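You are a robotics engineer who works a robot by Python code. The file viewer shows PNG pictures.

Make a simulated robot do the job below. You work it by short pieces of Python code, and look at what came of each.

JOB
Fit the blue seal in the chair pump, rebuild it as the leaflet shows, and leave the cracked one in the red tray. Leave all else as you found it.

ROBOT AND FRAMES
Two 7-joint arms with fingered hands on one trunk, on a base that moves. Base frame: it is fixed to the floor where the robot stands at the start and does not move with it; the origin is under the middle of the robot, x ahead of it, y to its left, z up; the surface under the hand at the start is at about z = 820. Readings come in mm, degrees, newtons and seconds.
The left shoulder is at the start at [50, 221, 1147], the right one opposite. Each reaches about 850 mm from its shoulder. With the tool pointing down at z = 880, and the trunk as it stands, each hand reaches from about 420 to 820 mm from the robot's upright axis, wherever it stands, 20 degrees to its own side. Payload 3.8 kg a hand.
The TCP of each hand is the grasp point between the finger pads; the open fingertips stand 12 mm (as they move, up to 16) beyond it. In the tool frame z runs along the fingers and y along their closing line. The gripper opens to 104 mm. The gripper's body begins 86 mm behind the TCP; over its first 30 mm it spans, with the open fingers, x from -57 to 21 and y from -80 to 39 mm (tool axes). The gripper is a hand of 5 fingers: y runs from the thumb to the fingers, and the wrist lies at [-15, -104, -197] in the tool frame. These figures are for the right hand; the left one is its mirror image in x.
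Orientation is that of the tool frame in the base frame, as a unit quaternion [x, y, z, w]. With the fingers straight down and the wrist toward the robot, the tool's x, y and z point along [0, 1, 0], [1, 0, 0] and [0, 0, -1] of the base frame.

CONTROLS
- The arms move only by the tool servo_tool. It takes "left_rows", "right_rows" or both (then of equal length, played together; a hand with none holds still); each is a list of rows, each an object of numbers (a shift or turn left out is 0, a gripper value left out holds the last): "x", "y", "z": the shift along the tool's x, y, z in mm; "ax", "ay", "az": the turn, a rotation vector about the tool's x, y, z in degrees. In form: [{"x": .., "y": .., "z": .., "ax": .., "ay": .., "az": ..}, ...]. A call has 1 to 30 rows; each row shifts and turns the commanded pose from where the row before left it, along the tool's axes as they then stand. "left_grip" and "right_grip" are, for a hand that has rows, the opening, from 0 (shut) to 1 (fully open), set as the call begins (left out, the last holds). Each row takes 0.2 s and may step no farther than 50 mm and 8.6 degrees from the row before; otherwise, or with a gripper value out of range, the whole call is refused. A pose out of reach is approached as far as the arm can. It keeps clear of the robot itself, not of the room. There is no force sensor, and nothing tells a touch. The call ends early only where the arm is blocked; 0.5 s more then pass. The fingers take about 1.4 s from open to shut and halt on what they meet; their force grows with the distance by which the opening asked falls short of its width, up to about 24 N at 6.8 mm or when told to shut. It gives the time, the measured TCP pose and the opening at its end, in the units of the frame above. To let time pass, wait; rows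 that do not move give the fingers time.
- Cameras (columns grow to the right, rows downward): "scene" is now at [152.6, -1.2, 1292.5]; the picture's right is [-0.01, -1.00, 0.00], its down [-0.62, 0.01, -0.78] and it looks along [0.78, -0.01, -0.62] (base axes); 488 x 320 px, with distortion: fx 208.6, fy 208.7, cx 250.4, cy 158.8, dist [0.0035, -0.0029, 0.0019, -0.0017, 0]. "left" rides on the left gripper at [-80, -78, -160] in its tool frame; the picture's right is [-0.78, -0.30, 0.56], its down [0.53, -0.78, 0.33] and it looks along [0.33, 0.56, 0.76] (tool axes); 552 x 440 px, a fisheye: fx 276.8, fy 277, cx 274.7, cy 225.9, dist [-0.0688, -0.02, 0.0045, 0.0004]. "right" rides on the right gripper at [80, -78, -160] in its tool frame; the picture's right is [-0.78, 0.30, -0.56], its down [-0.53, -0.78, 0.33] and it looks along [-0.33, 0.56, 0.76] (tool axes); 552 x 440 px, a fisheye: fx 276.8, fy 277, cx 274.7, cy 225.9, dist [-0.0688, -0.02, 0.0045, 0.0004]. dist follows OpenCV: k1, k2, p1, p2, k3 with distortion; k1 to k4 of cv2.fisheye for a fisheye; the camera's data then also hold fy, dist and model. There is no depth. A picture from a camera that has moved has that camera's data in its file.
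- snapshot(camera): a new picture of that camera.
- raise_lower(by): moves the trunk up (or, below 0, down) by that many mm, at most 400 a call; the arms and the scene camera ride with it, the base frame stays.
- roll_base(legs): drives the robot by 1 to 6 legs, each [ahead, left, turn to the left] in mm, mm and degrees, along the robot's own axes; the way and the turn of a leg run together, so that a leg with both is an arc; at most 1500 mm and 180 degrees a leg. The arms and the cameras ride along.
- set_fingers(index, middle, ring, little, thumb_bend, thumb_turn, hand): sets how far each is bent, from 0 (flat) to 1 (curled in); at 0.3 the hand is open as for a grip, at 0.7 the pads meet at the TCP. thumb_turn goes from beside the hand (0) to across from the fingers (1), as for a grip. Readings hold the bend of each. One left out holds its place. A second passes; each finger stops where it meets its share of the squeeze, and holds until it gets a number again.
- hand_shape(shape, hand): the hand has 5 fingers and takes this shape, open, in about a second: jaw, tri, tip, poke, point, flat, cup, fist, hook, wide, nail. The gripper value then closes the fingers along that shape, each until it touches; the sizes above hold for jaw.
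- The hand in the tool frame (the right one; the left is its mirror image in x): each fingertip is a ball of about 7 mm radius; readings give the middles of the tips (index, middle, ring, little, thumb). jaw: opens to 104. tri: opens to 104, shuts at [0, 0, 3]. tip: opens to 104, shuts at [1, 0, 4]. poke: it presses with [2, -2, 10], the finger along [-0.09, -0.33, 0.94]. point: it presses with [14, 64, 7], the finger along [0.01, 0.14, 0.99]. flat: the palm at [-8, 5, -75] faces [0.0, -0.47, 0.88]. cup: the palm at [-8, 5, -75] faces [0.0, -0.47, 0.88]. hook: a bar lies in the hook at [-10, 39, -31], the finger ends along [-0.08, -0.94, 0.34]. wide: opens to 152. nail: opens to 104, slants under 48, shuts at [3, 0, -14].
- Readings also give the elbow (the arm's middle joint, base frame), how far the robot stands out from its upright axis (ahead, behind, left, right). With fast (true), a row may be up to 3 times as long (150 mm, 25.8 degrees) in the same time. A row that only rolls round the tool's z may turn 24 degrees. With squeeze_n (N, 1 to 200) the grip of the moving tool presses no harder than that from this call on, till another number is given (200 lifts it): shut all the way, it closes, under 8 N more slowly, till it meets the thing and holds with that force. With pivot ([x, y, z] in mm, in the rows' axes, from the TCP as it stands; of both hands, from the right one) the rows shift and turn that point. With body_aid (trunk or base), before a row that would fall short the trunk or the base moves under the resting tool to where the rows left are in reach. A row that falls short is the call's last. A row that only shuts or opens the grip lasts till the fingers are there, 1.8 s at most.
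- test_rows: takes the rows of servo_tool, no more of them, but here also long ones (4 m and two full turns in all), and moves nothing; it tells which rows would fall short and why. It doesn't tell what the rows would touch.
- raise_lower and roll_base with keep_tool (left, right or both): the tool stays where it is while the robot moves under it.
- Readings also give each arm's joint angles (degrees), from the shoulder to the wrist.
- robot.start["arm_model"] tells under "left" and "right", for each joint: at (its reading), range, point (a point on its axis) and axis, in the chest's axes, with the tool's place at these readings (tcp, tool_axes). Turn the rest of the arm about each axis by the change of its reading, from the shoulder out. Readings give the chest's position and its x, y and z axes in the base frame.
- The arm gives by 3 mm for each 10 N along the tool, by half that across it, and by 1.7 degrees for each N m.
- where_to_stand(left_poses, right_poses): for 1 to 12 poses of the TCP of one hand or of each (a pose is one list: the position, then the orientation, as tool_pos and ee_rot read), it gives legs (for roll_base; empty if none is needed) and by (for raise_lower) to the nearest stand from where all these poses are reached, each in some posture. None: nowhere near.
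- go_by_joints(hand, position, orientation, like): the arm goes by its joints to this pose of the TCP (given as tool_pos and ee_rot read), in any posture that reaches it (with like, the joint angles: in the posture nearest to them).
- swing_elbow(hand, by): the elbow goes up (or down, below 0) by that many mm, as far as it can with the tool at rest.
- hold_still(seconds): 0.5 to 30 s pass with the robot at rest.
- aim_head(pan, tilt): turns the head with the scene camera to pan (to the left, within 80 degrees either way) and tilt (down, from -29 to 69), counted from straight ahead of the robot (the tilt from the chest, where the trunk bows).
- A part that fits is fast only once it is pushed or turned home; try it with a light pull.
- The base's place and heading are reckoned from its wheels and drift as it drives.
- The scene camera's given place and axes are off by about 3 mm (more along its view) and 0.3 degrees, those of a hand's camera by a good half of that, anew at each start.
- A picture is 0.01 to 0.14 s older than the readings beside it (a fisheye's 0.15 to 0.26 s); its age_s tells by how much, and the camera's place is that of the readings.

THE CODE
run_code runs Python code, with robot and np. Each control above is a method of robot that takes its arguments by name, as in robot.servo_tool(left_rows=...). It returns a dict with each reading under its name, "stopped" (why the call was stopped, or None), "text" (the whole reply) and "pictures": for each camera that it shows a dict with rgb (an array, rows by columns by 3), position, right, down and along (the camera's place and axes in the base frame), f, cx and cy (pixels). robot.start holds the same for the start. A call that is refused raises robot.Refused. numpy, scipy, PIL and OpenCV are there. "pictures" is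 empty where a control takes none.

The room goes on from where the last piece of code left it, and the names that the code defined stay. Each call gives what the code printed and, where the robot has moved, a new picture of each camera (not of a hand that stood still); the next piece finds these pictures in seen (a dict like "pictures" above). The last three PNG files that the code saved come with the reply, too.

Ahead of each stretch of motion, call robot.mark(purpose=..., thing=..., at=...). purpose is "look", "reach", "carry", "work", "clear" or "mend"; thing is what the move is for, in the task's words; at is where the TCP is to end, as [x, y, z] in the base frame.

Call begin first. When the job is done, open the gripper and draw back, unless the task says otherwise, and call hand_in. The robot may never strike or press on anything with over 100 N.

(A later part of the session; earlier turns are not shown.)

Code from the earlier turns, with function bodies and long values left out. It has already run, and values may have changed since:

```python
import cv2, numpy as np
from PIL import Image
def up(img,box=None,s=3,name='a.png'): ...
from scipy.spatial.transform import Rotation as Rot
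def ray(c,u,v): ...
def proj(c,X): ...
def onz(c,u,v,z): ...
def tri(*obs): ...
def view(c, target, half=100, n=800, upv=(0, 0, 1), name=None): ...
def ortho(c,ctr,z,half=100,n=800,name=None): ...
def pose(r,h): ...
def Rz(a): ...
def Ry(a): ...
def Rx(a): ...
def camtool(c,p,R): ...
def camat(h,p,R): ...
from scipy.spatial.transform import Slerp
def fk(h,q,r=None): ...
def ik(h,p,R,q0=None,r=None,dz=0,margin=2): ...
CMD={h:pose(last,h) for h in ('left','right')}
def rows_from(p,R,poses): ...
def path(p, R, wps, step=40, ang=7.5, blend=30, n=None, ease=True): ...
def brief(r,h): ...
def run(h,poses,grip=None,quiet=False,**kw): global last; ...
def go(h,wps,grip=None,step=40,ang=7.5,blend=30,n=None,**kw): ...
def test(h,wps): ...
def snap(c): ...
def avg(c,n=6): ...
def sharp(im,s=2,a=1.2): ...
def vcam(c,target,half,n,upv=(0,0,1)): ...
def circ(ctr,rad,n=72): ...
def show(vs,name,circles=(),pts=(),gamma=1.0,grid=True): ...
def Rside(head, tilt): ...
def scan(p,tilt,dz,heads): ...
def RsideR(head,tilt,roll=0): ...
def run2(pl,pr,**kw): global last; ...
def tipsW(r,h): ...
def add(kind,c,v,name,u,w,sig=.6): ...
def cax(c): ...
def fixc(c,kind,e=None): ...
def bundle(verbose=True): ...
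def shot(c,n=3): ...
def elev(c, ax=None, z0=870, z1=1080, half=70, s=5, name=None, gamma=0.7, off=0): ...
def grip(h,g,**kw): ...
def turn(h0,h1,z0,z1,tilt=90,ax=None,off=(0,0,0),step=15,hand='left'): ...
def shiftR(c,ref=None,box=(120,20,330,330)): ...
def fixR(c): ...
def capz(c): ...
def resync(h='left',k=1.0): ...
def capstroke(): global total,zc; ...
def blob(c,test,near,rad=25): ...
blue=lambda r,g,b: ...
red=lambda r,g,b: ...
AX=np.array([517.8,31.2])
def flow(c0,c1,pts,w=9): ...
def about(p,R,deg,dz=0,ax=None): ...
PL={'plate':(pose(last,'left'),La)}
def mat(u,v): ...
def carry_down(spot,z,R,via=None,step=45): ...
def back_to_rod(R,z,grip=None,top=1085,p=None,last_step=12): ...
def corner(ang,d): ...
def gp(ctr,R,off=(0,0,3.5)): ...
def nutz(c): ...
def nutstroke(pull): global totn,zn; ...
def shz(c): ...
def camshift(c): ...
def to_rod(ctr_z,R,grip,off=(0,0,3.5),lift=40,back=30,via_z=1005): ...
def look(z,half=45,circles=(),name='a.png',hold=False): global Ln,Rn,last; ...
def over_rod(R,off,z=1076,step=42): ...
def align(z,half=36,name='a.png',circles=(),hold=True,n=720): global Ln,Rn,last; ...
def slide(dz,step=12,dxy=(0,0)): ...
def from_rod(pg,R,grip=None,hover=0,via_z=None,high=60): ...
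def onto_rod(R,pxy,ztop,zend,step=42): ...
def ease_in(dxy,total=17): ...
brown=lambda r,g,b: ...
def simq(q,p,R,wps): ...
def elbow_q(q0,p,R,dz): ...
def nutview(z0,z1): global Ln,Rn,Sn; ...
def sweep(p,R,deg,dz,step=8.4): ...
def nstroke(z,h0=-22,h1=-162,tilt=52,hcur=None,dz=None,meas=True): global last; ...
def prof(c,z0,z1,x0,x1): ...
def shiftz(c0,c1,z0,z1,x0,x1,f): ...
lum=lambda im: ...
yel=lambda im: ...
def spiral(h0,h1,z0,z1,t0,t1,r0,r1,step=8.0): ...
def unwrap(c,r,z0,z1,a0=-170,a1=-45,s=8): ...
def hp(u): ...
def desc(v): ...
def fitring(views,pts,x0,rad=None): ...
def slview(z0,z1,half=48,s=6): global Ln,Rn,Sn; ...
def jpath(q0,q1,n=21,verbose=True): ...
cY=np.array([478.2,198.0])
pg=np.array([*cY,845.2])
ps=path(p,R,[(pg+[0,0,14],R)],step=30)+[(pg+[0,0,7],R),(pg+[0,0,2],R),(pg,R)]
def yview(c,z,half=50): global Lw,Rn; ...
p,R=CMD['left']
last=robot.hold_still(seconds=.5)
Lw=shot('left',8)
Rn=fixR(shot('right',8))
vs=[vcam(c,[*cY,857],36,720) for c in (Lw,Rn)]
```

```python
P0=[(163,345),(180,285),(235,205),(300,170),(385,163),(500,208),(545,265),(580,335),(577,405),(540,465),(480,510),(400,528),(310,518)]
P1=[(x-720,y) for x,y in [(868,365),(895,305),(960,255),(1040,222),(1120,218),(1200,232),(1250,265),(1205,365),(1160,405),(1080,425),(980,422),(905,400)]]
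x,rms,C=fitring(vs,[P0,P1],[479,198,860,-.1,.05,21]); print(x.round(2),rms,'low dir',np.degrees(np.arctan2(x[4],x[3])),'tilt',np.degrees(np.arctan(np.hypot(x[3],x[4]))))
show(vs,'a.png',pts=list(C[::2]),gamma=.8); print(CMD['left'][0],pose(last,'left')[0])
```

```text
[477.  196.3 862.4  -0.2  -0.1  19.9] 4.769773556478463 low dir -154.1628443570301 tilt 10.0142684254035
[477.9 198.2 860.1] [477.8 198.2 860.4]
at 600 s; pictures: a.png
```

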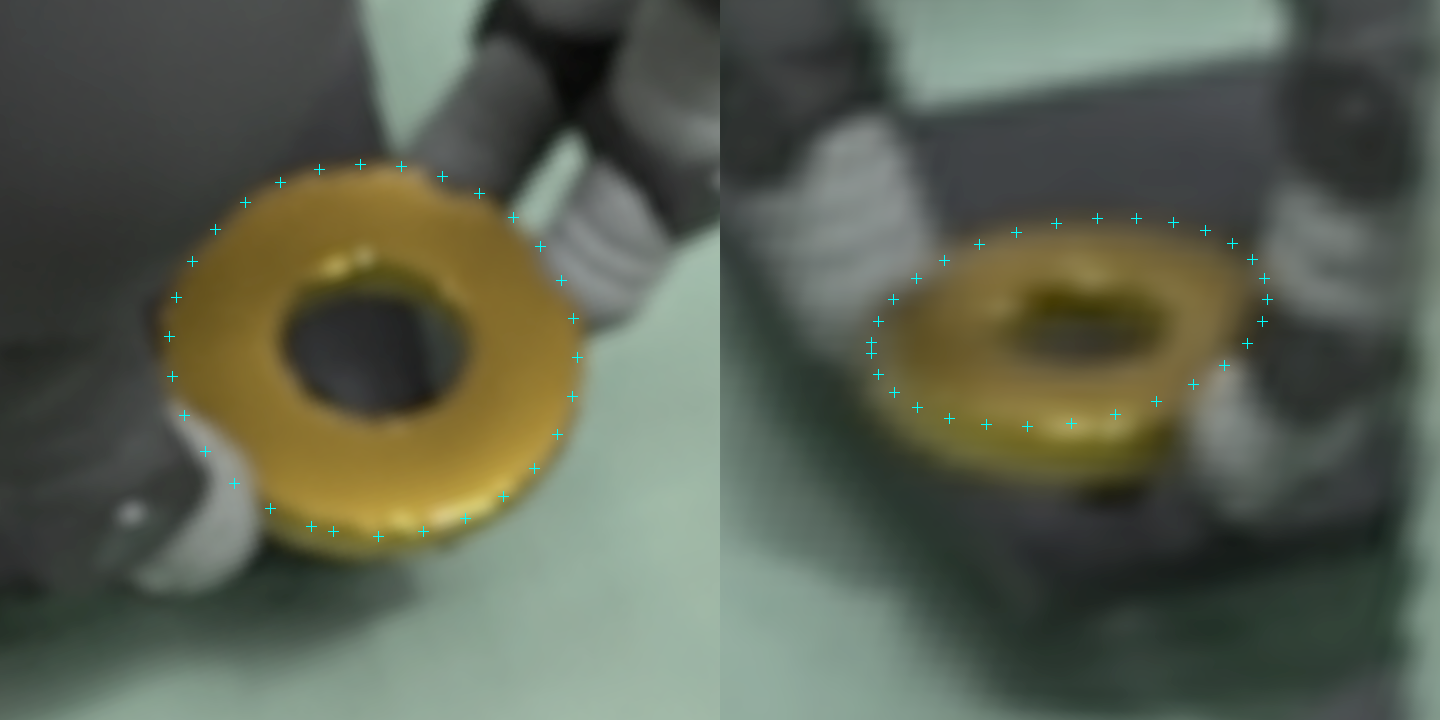

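```python
La=Lw
last=robot.servo_tool(left_rows=[dict(x=0,y=0,z=0)],left_grip=0,squeeze_n=7); print(last['left_fingertips'],last['t'])
Lb=shot('left',8)
last=robot.hold_still(seconds=2); print(last['left_fingertips'],last['t'])
Lc=shot('left',8)
cr=lambda c:cv2.resize(c['rgb'][240:320,250:330],(480,480),interpolation=cv2.INTER_CUBIC)
Image.fromarray(np.hstack([cr(c) for c in (La,Lb,Lc)])).save('a.png')
def ymask(c):
    im=c['rgb'][240:320,250:330].astype(float); m=np.clip(((im[...,0]-im[...,2])-25)/40,0,1); Y,X=np.mgrid[:80,:80]; s=m.sum(); cx,cy=(m*X).sum()/s,(m*Y).sum()/s
    return np.round([s,cx,cy,np.sqrt((m*(X-cx)**2).sum()/s),np.sqrt((m*(Y-cy)**2).sum()/s)],2).tolist()
for c in (La,Lb,Lc): print(ymask(c))
```

```text
[[-8.8, 24.1, 4.1], [7.7, 23.8, 4.6], [24.9, -4.2, -65.9], [37.0, -4.9, -70.8], [0.2, -25.4, 3.4]] 600.8
[[-8.8, 24.1, 4.1], [9.5, 24.1, 3.0], [24.9, -4.7, -65.5], [37.5, -4.7, -70.5], [0.2, -25.4, 3.4]] 602.8
[1927.5, 36.22, 35.74, 15.06, 14.79]
[1885.82, 36.76, 36.03, 14.82, 14.66]
[1913.9, 36.48, 36.16, 14.92, 14.78]
at 603 s; pictures: scene, a.png
```

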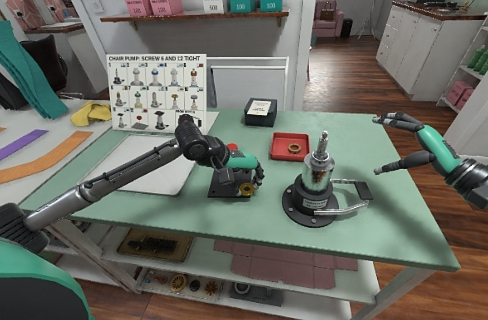

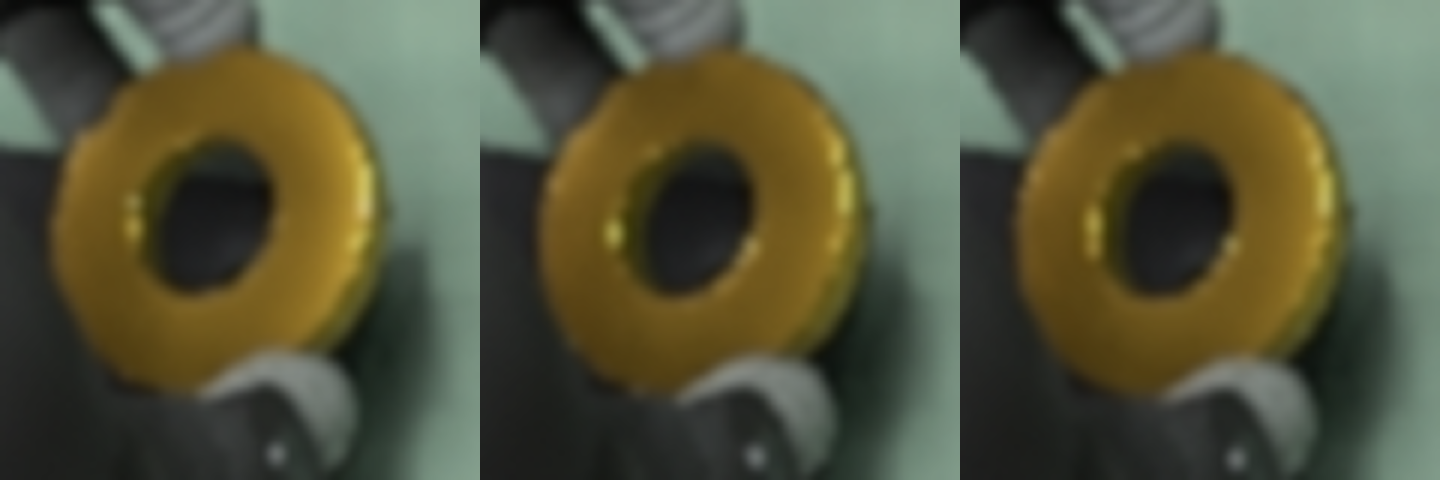

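```python
p,R=CMD['left']
nW=np.array([x[3],x[4],1.]); nW/=np.linalg.norm(nW); cW=x[:3]-3*nW
nT=R.inv().apply(nW); cT=R.inv().apply(cW-p); print(nT.round(3),cT.round(1))
cT=np.array([0.,-.8,1.2])
def level(R0,nT):
    n=R0.apply(nT); a=np.cross(n,[0,0,1.]); return Rot.from_rotvec(a/np.linalg.norm(a)*np.arcsin(np.linalg.norm(a)))*R0
RYl=level(Rside(-100,90),nT)
pt=np.array([*AX,1048])-RYl.apply(cT)
print(pt,simq(np.array(last['left_joint angles']),p,R,[(p+[0,0,90],R),(pt+[-25,100,36],RYl),(pt+[0,0,28],RYl),(pt-[0,0,45],RYl)]))
onto_rod(RYl,pt[:2],pt[2]+27,pt[2],step=40)
vs=align(1047)
```

```text
[-0.2 -0.1 -1. ] [-1.6  0.6  0.6]
[ 518.7   31.2 1049.1] [ 68.  27. -47. 107.  48. -96.  50.]
left t 606.0 stop None pos [ 517.5   30.4 1048.8] err [-1.2 -0.8 -0.3] roterr [-0.  -0.1 -0.2] w 35.9 q [74.9, 25.7, -46.3, 105.7, 53.0, -100.0, 50.7]
[[-8.8, 24.1, 4.1], [9.5, 24.1, 3.0], [24.9, -4.7, -65.5], [37.3, -6.2, -69.7], [-0.7, -26.3, 2.7]]
left t 606.5 stop None pos [ 517.4   30.4 1049. ] err [-1.3 -0.8 -0.1] roterr [-0.  -0.1 -0.2] w 35.9 q [75.0, 25.6, -46.3, 105.7, 53.0, -100.1, 50.7]
camshift [ 0. -0.]
at 607 s; pictures: scene, left, a.png
```

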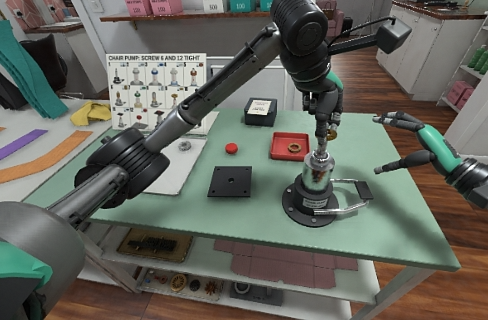

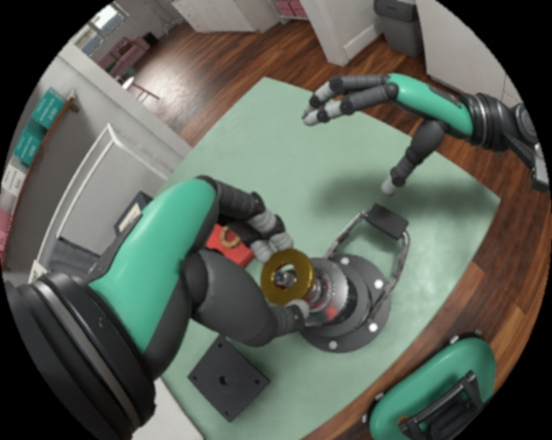

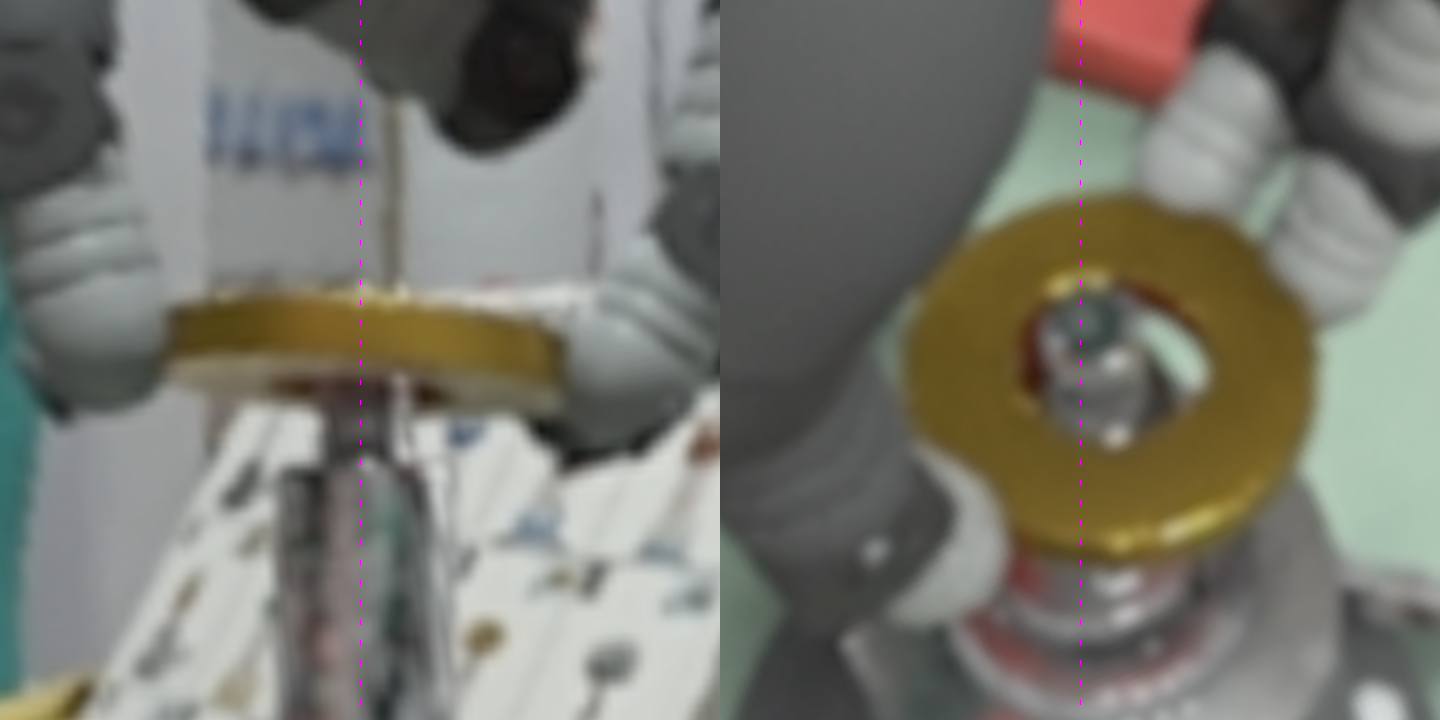

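```python
def solve2(vs,a,b):
    A=np.array([v['right'][:2] for v in vs]); return np.linalg.solve(A,[a,b])
d=solve2(vs,.2,2.1); print([v['right'].round(2) for v in vs],d)
p,R=CMD['left']; n=np.array([.099,.078,1.]); n/=np.linalg.norm(n)
R2_=level(R,R.inv().apply(n)); c=p+R.apply(cT)
p2=c-np.r_[d,3]-R2_.apply(cT)
run('left',[((p+p2)/2,Slerp([0,1],Rot.concatenate([R,R2_]))(.5)),(p2,R2_)]); print(last['left_fingertips'])
vs=align(1045)
```

```text
[array([ 0.9, -0.3,  0. ]), array([ 0.5, -0.8,  0. ])] [-0.7 -2.9]
left t 607.2 stop None pos [ 518.    33.1 1046.9] err [-1.3 -1.   0.7] roterr [-0.3  0.2 -0.1] w 35.9 q [75.6, 26.5, -49.3, 109.1, 47.8, -100.0, 50.8]
[[-8.8, 24.1, 4.1], [9.5, 24.1, 3.0], [24.9, -4.7, -65.5], [37.3, -6.2, -69.7], [-0.7, -26.3, 2.7]]
left t 607.7 stop None pos [ 518.2   33.4 1046.7] err [-1.1 -0.7  0.5] roterr [-0.2  0.3 -0.1] w 35.9 q [75.6, 26.5, -49.3, 109.0, 47.9, -100.0, 50.8]
camshift [-0.1 -0.1]
at 608 s; pictures: scene, left, a.png
```

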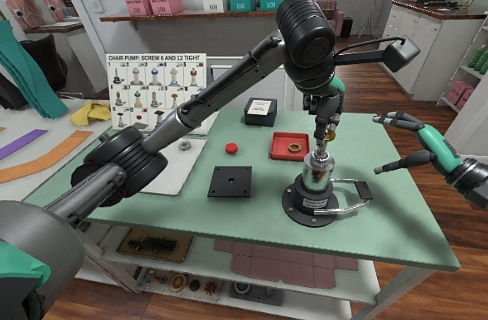

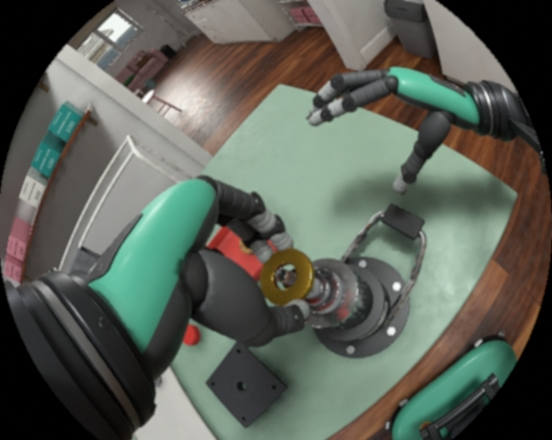

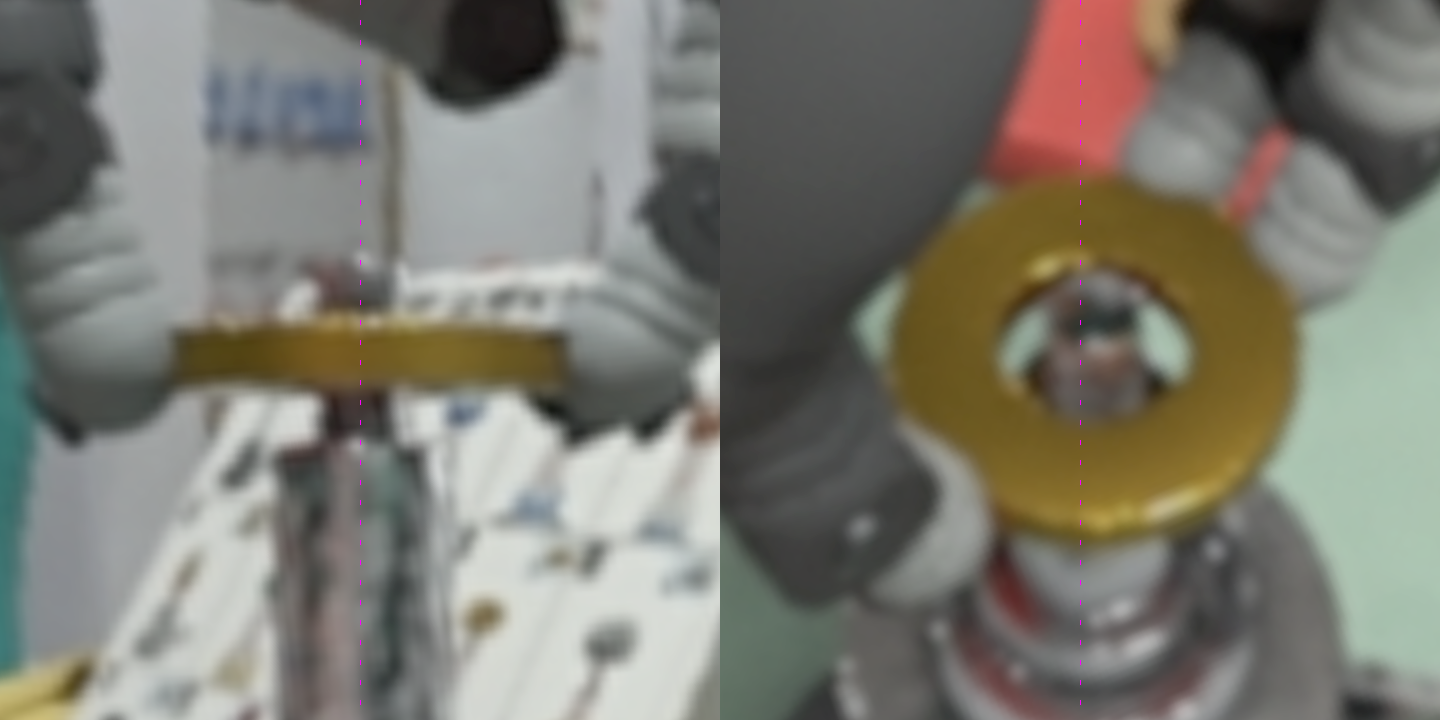

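```python
d=solve2(vs,.55,-.1); p,R=CMD['left']; q=p-np.r_[d,0]
run('left',[(q+[0,0,-z_],R) for z_ in (1,3.5,6,9,13)]); print(last['left_fingertips'])
vs=align(1032,hold=False)
```

```text
left t 609.0 stop None pos [ 518.4   32.8 1033.6] err [-0.2 -0.7  0.4] roterr [-0.3  0.2 -0.1] w 35.9 q [74.6, 27.7, -50.9, 109.8, 47.5, -98.0, 51.5]
[[-8.8, 24.1, 4.1], [9.5, 24.1, 3.0], [24.9, -4.7, -65.5], [37.3, -6.2, -69.7], [-0.7, -26.3, 2.7]]
camshift [-0.  -0.1]
at 609 s; pictures: scene, left, a.png
```

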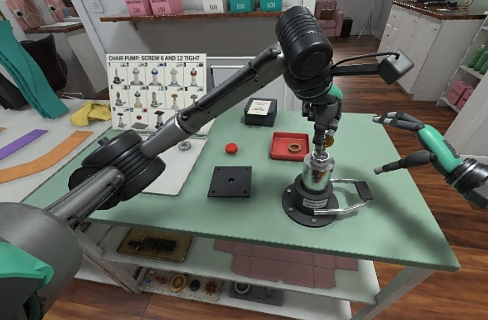

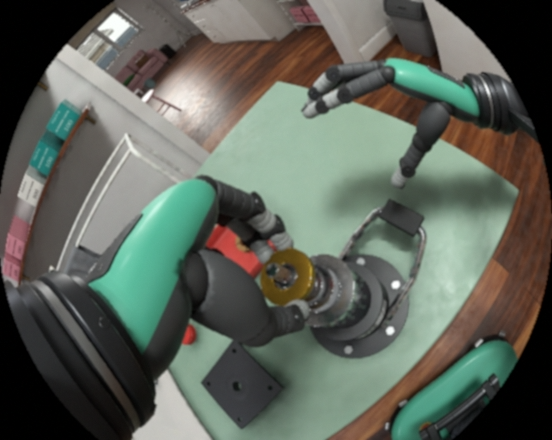

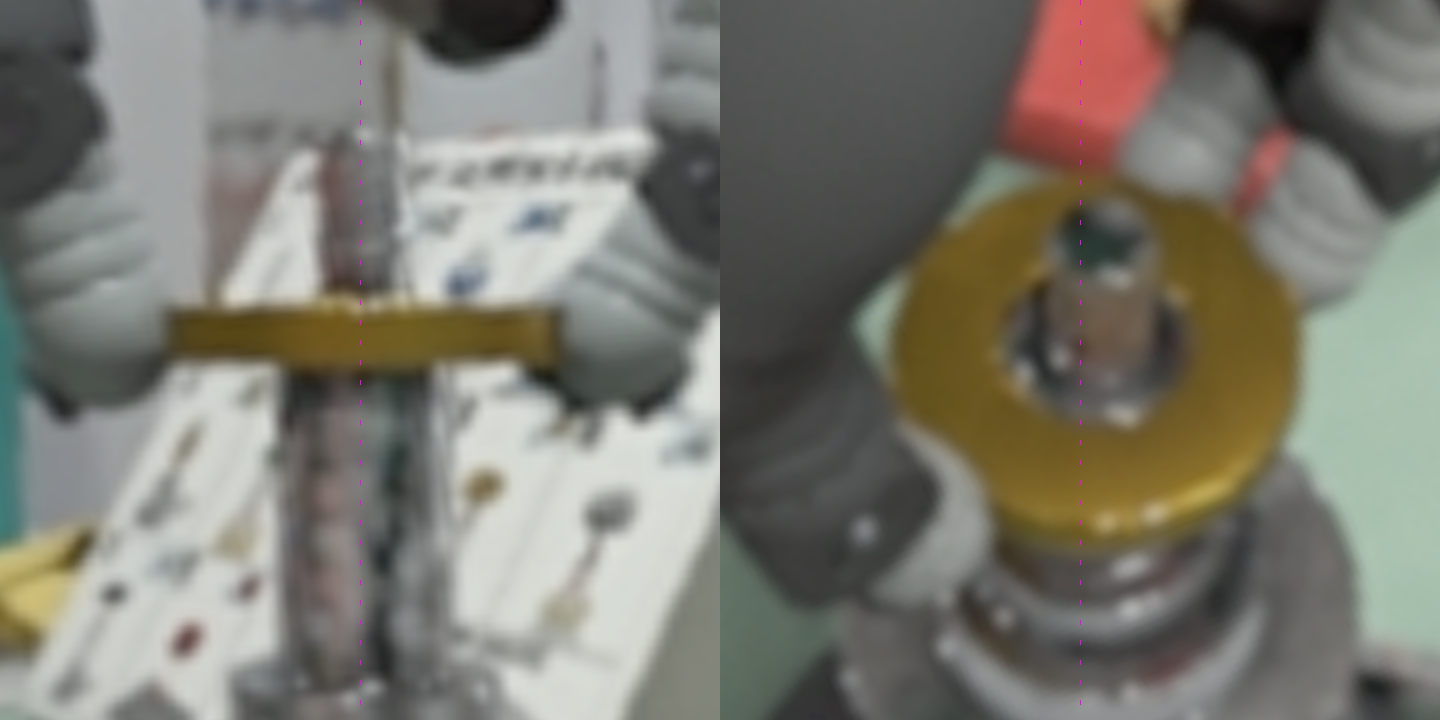

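```python
p,R=CMD['left']
run('left',[(p+[0,0,-z_],R) for z_ in (4,12,20,26,29.5,31)]); print(last['left_fingertips'])
robot.mark(purpose="clear",thing="yellow washer",at=[float(v) for v in CMD['left'][0]])
run('left',[CMD['left']],grip=.58)
vs=align(1002,hold=False)
```

```text
left t 610.4 stop None pos [ 517.4   33.5 1006.2] err [-1.2  0.   4. ] roterr [-0.3  0.  -0.1] w 36.4 q [71.2, 29.0, -52.3, 111.1, 44.9, -95.2, 52.0]
[[-8.8, 24.1, 4.1], [9.5, 24.1, 3.0], [24.9, -4.7, -65.5], [37.3, -6.2, -69.7], [-0.7, -26.3, 2.7]]
left t 612.1 stop None pos [ 518.    32.8 1002.7] err [-0.6 -0.7  0.5] roterr [-0.2  0.3 -0.1] w 58.9 q [71.1, 29.0, -52.4, 111.0, 44.9, -95.1, 52.0]
camshift [-0. -0.]
at 612 s; pictures: scene, left, a.png
```

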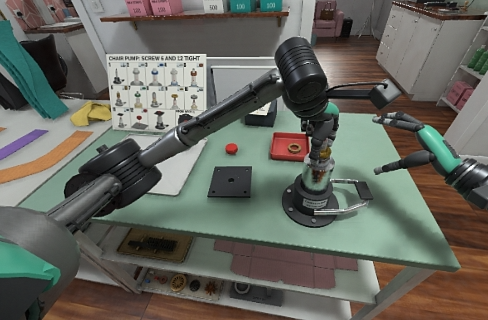

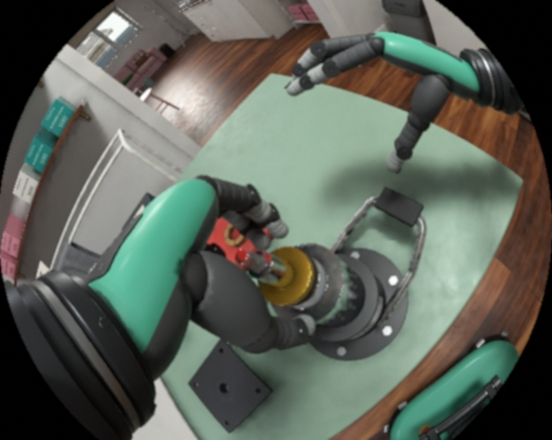

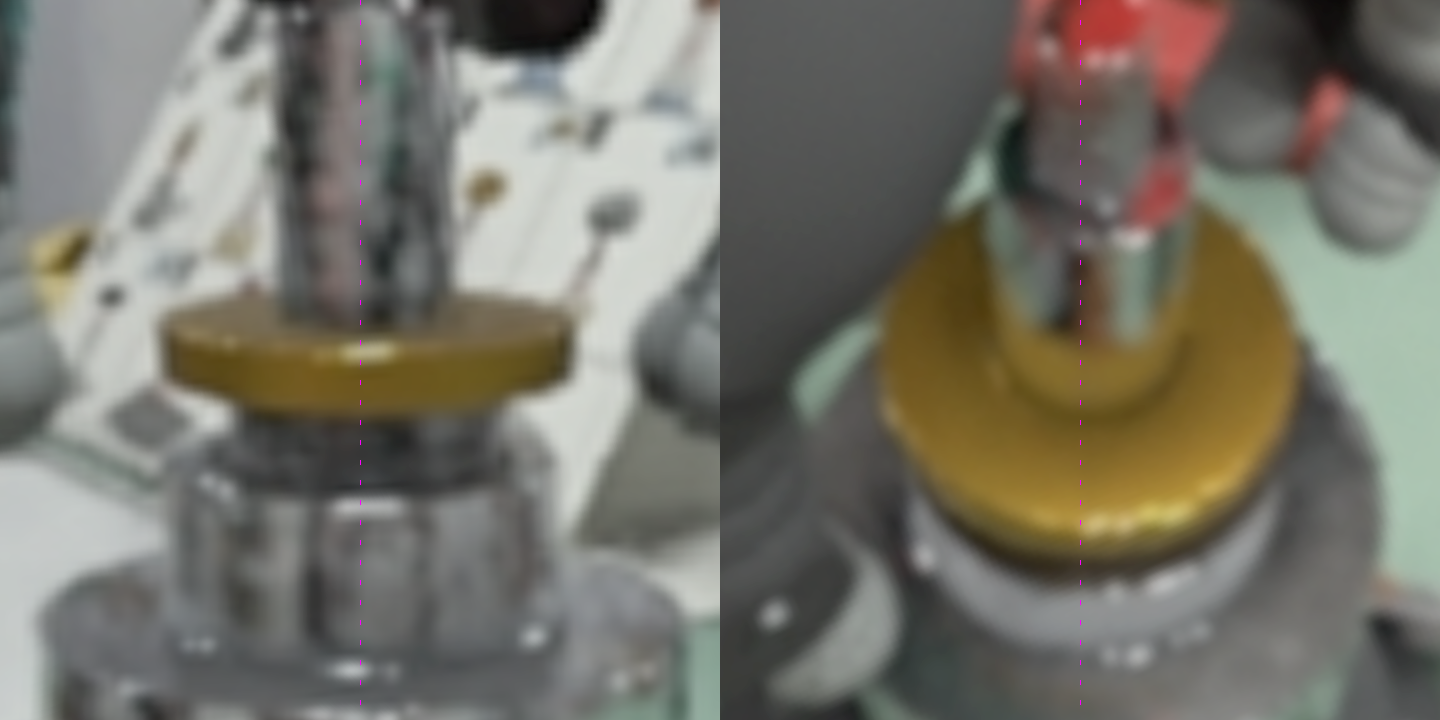

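```python
pB,RB=PL['bearing'][0]
p,R=CMD['left']
robot.mark(purpose="reach",thing="bearing",at=[613.8,507.4,836.5])
wps=[(p+[0,0,82],R),([550,190,1075],Slerp([0,1],Rot.concatenate([R,RB]))(.4)),([611,490,930],RB),([613.8,507.4,872],RB)]
print(simq(np.array(last['left_joint angles']),p,R,wps))
go('left',wps,grip=.64,step=45,blend=28)
cB=np.array([613.8,507.4])
Lw=shot('left',4)
show([vcam(Lw,[*cB,832],50,700),vcam(shot('scene',4),[*cB,832],50,700)],'a.png',circles=[([*cB,836],22),([*cB,836],9)],gamma=.8)
```

```text
[ 53.  59. -37.  71.  52. -61.  24.]
left t 615.8 stop None pos [613.  507.6 872.2] err [-0.8  0.2  0.2] roterr [-0.  -0.3 -0. ] w 65.6 q [52.3, 59.7, -35.8, 72.0, 51.8, -60.3, 24.1]
at 616 s; pictures: scene, left, a.png
```

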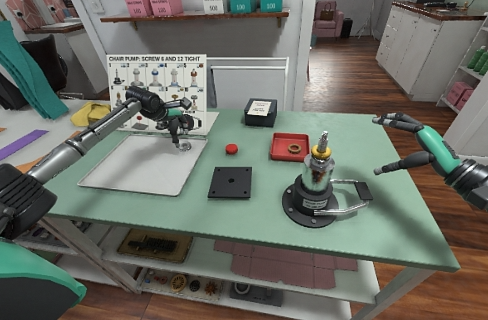

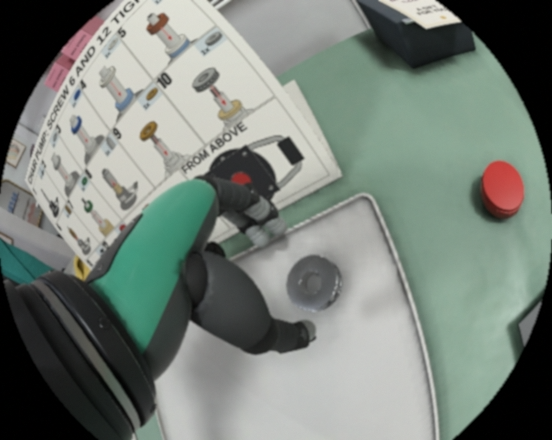

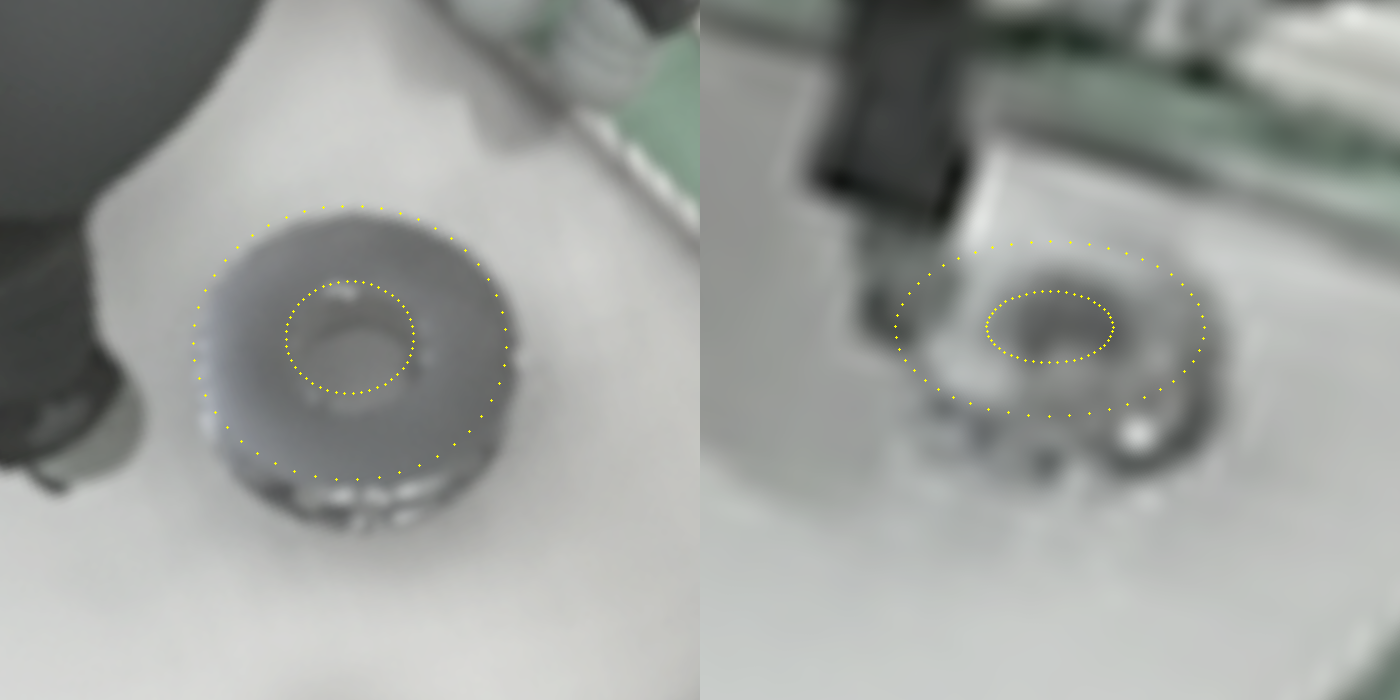

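```python
pg=np.array([613.9,506.4,836.6])
p,R=CMD['left']
run('left',[(pg+[0,0,z_],R) for z_ in (28,16,7,2,0)],grip=.6); print(last['left_fingertips'],tipsW(last,'left')[[0,1,4]].round(1))
grip('left',0,squeeze_n=14)
Lw=shot('left',4)
show([vcam(Lw,[*cB,832],50,700),vcam(shot('scene',4),[*cB,832],50,700)],'a.png',pts=list(tipsW(last,'left')[[0,1,4]]),gamma=.8)
```

```text
left t 617.1 stop None pos [613.8 506.4 836.7] err [-0.1  0.   0.1] roterr [-0.1 -0.1  0.1] w 61.7 q [49.8, 57.8, -36.5, 69.7, 50.2, -56.3, 24.5]
[[-9.6, 38.5, 4.1], [8.9, 37.7, 4.3], [25.4, -7.2, -56.6], [36.7, -7.9, -61.7], [0.4, -39.3, 3.3]] [[653.3 510.6 832.7]
 [646.1 527.7 832.4]
 [576.8 493.3 833.4]]
left t 619.0 stop None pos [614.  506.6 836.4] err [ 0.1  0.2 -0.2] roterr [-0.1 -0.1  0.1] w 34.2 q [49.8, 57.8, -36.5, 69.6, 50.2, -56.3, 24.5]
 tips [[-9.4, 24.3, 4.4], [9.3, 22.7, 4.4], [24.9, -6.9, -60.7], [36.3, -6.8, -66.7], [0.2, -25.1, 2.7]] [0.56, 0.58, 0.99, 1.0, 0.56, 1.0]
 tipsW [[640.1, 506.1, 832.0], [632.1, 523.1, 832.0], [590.4, 498.2, 833.7]]
at 619 s; pictures: scene, left, a.png
```

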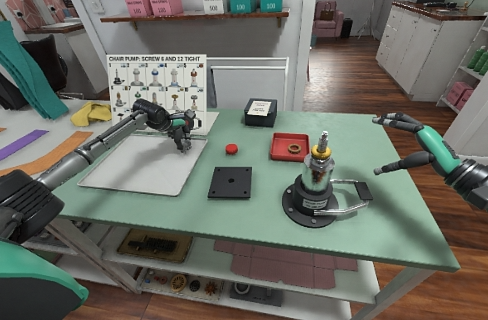

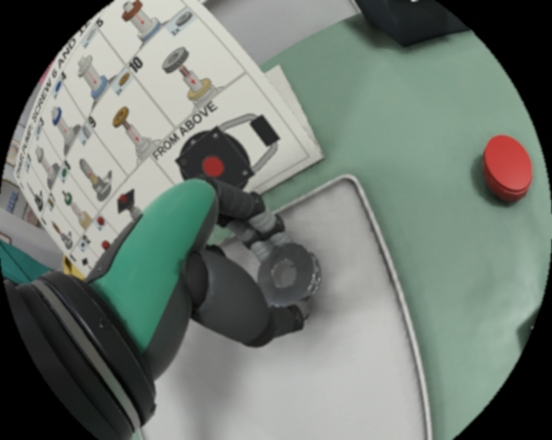

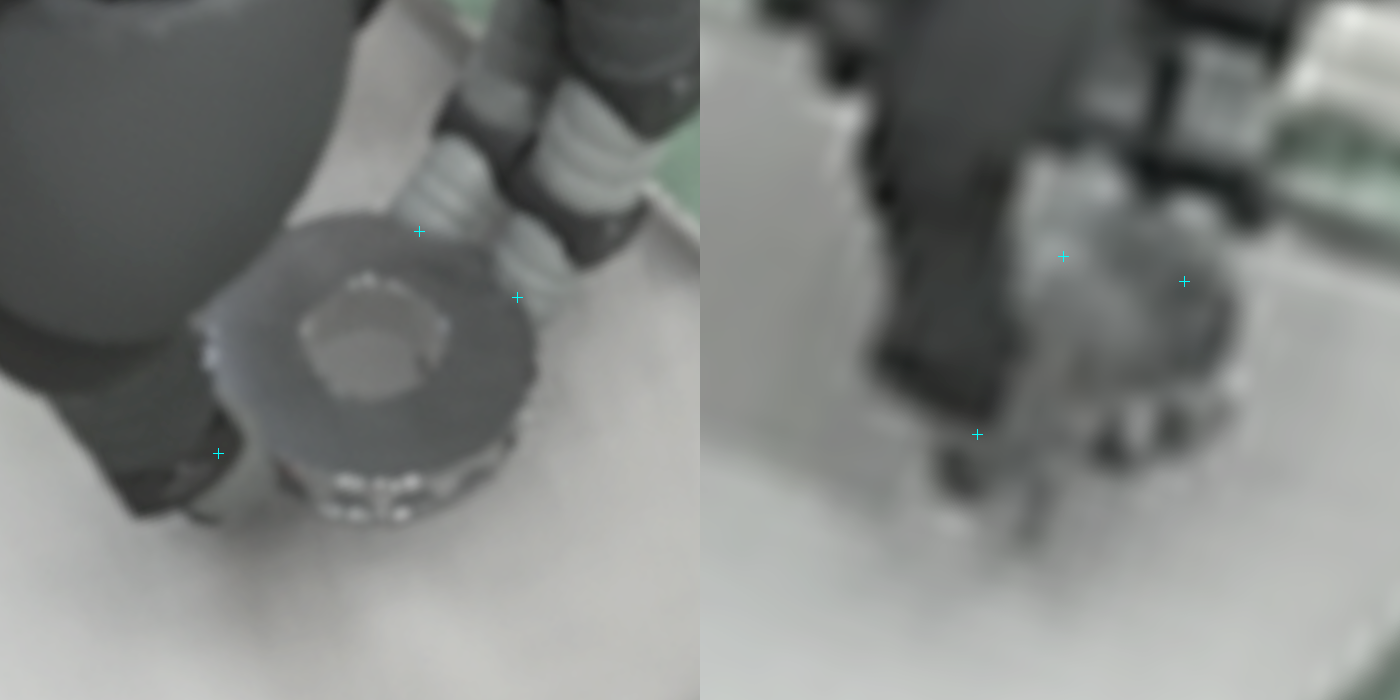

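```python
cr=lambda c:cv2.resize(c['rgb'][215:345,225:355],(700,700),interpolation=cv2.INTER_CUBIC)
Lw=shot('left',8)
im=np.hstack([cr(c) for c in (PL['bearing'][1],Lw)]); Image.fromarray((255*(im/255.)**.7).astype(np.uint8)).save('a.png')
Rn=fixR(shot('right',8)); Sn=shot('scene',8)
show([vcam(Rn,[*cB,834],50,700),vcam(Sn,[*cB,834],50,700)],'b.png',gamma=.8)
```

```text
at 619 s; pictures: a.png, b.png
```

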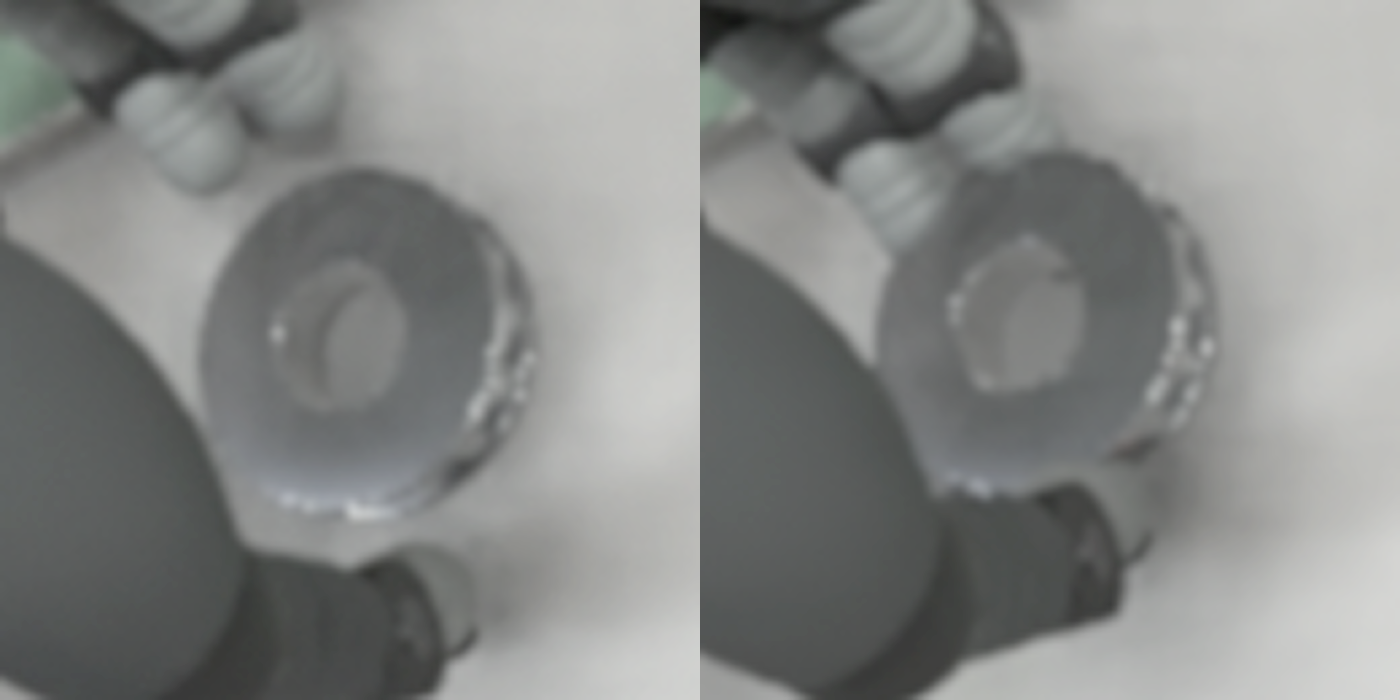

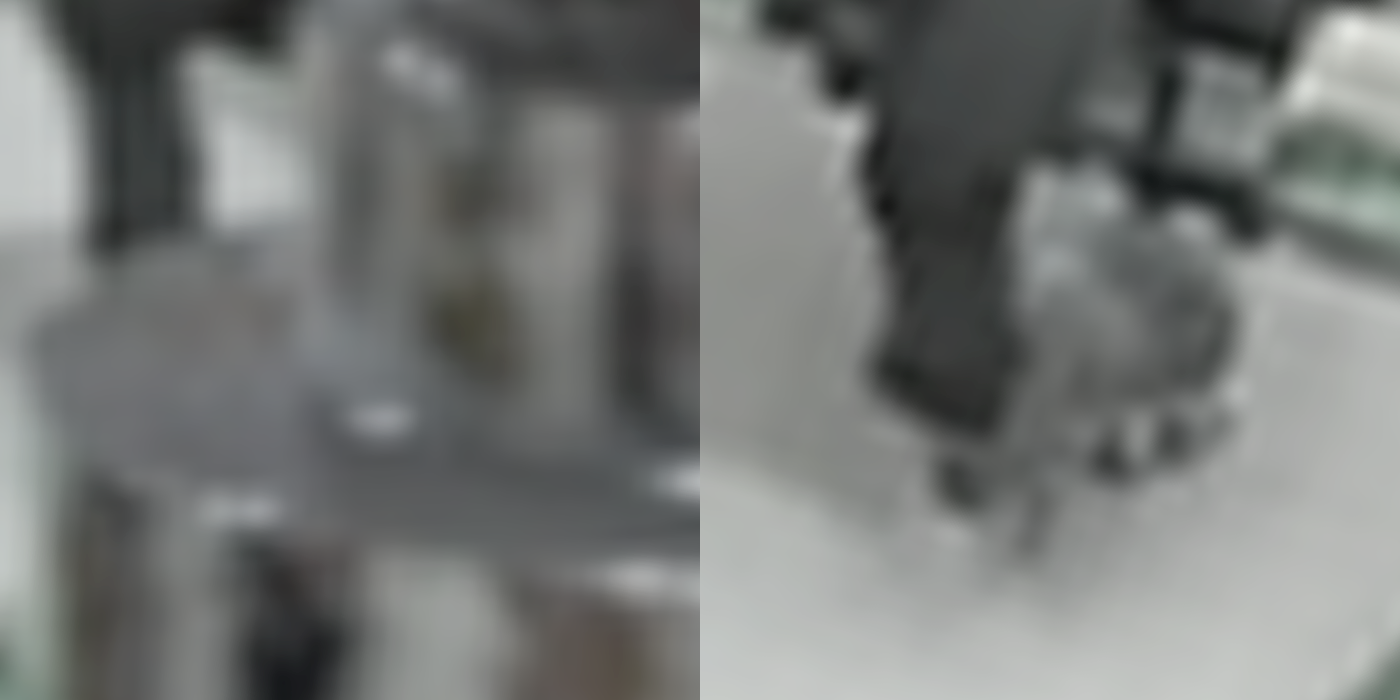

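```python
robot.mark(purpose="carry",thing="bearing",at=[517.8,31.2,1018])
La=Lw
p,R=CMD['left']; run('left',[(p+[0,0,d],R) for d in (3,10,20,30)]); print(last['left_fingertips'])
Lw=shot('left',8)
im=np.hstack([cr(c) for c in (La,Lw)]); Image.fromarray((255*(im/255.)**.7).astype(np.uint8)).save('a.png')
```

```text
left t 620.3 stop None pos [612.6 505.7 866.5] err [-1.3 -0.7 -0.1] roterr [-0.1 -0.1  0.1] w 34.0 q [51.7, 59.0, -35.5, 71.9, 50.9, -60.1, 24.4]
[[-9.4, 24.3, 4.4], [9.3, 21.3, 4.0], [24.4, -3.9, -65.3], [37.2, -6.2, -70.1], [0.2, -25.1, 2.7]]
at 620 s; pictures: scene, left, a.png
```

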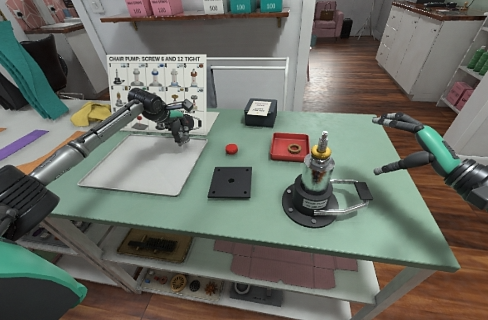

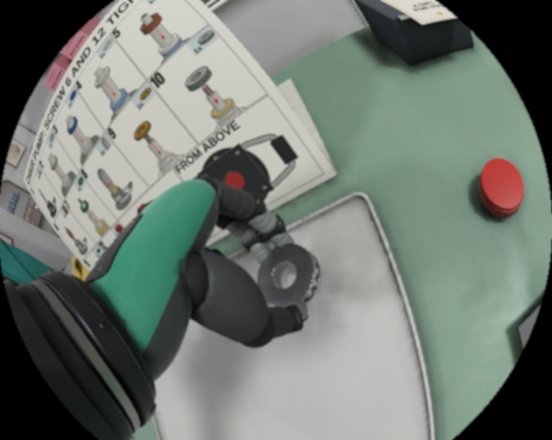

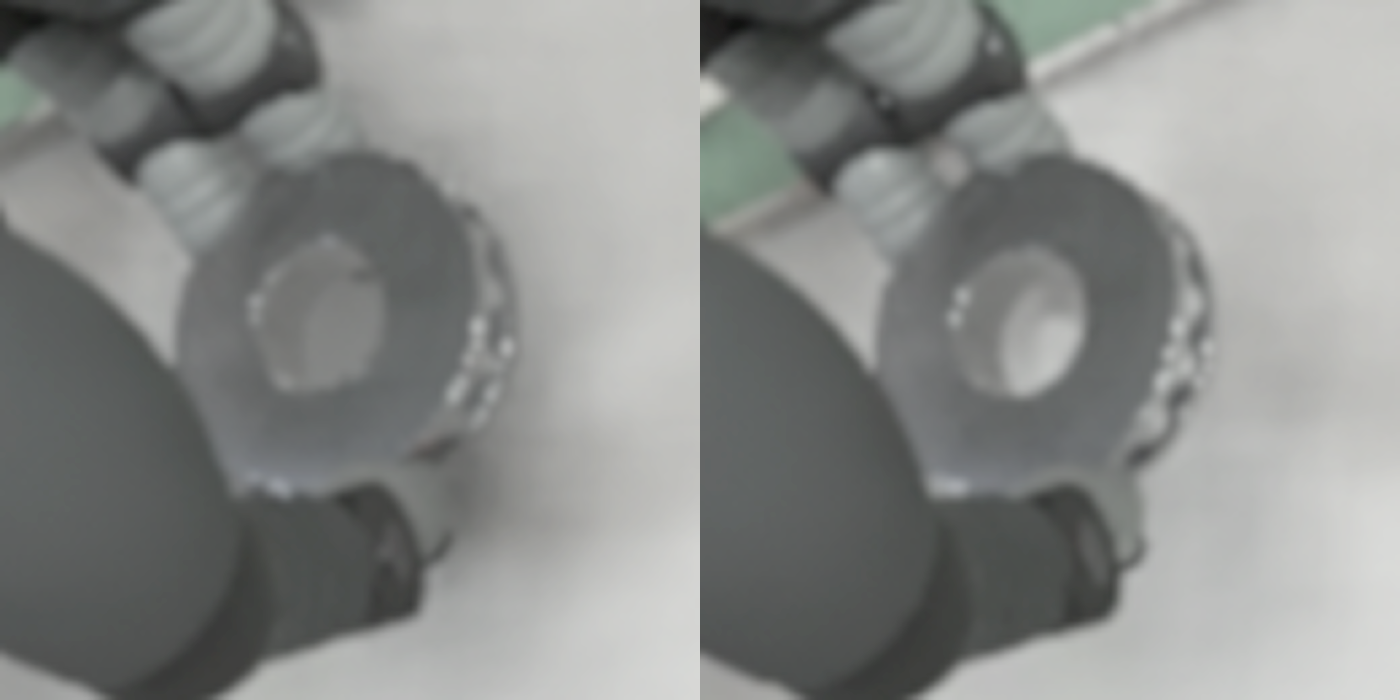

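```python
Rv2=Rside(-100,90)
onto_rod(Rv2,(518.2,31.8),1084,1055,step=42)
vs=align(1048)
```

```text
left t 624.9 stop None pos [ 516.1   32.3 1054.2] err [-2.1  0.5 -0.8] roterr [-0.2  0.   0.2] w 33.8 q [78.2, 25.1, -51.1, 108.4, 46.8, -102.7, 50.7]
[[-8.1, 23.5, 4.3], [9.3, 21.3, 4.0], [25.3, -3.7, -65.3], [37.2, -6.2, -70.1], [0.2, -25.1, 2.7]]
left t 625.4 stop None pos [ 516.1   32.2 1054.5] err [-2.1  0.4 -0.5] roterr [-0.2  0.   0. ] w 33.8 q [78.2, 25.1, -51.1, 108.4, 46.8, -102.7, 50.6]
camshift [-0.1 -0. ]
at 625 s; pictures: scene, left, a.png
```

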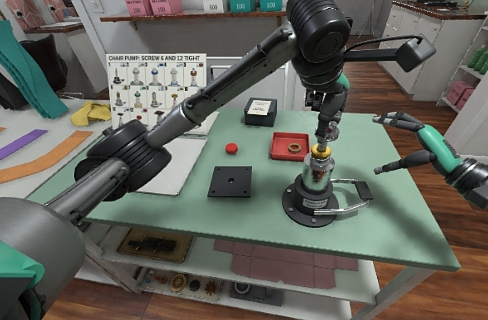

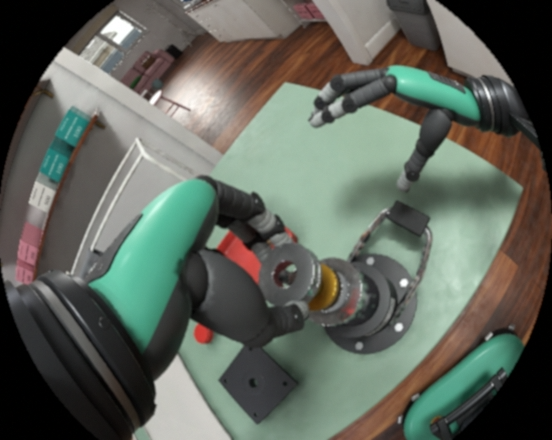

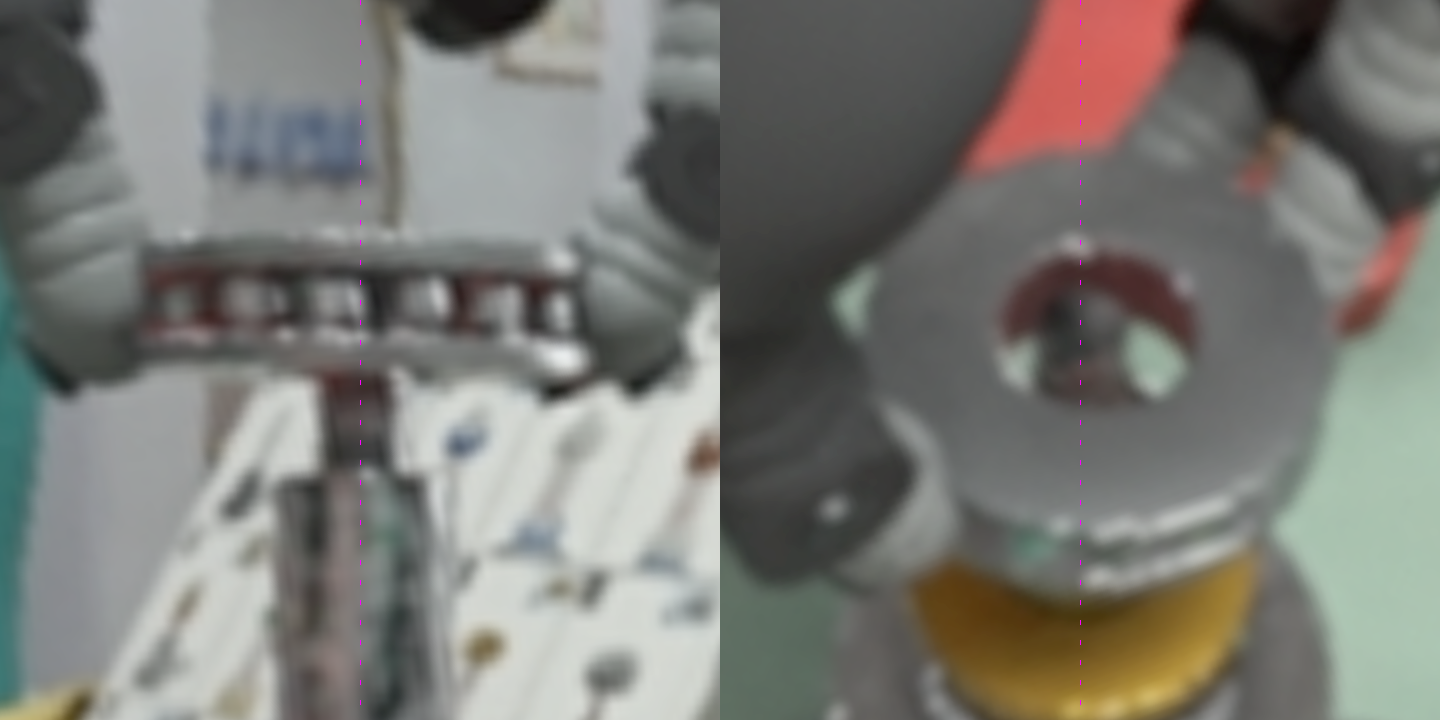

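```python
d=solve2(vs,-.05,1.55); print(d); p,R=CMD['left']; q=p-np.r_[d,0]
run('left',[(q+[0,0,-3],R),(q+[0,0,-7],R)])
vs=align(1046)
```

```text
[-0.9 -2.5]
left t 626.2 stop None pos [ 518.8   33.5 1047.8] err [-0.3 -0.8 -0.2] roterr [0.2 0.1 0. ] w 33.8 q [77.6, 25.4, -51.5, 108.4, 46.5, -102.3, 50.3]
left t 626.7 stop None pos [ 518.8   33.6 1047.8] err [-0.3 -0.7 -0.2] roterr [0.2 0.1 0. ] w 33.8 q [77.6, 25.4, -51.5, 108.4, 46.4, -102.3, 50.4]
camshift [-0.1 -0.1]
at 627 s; pictures: scene, left, a.png
```

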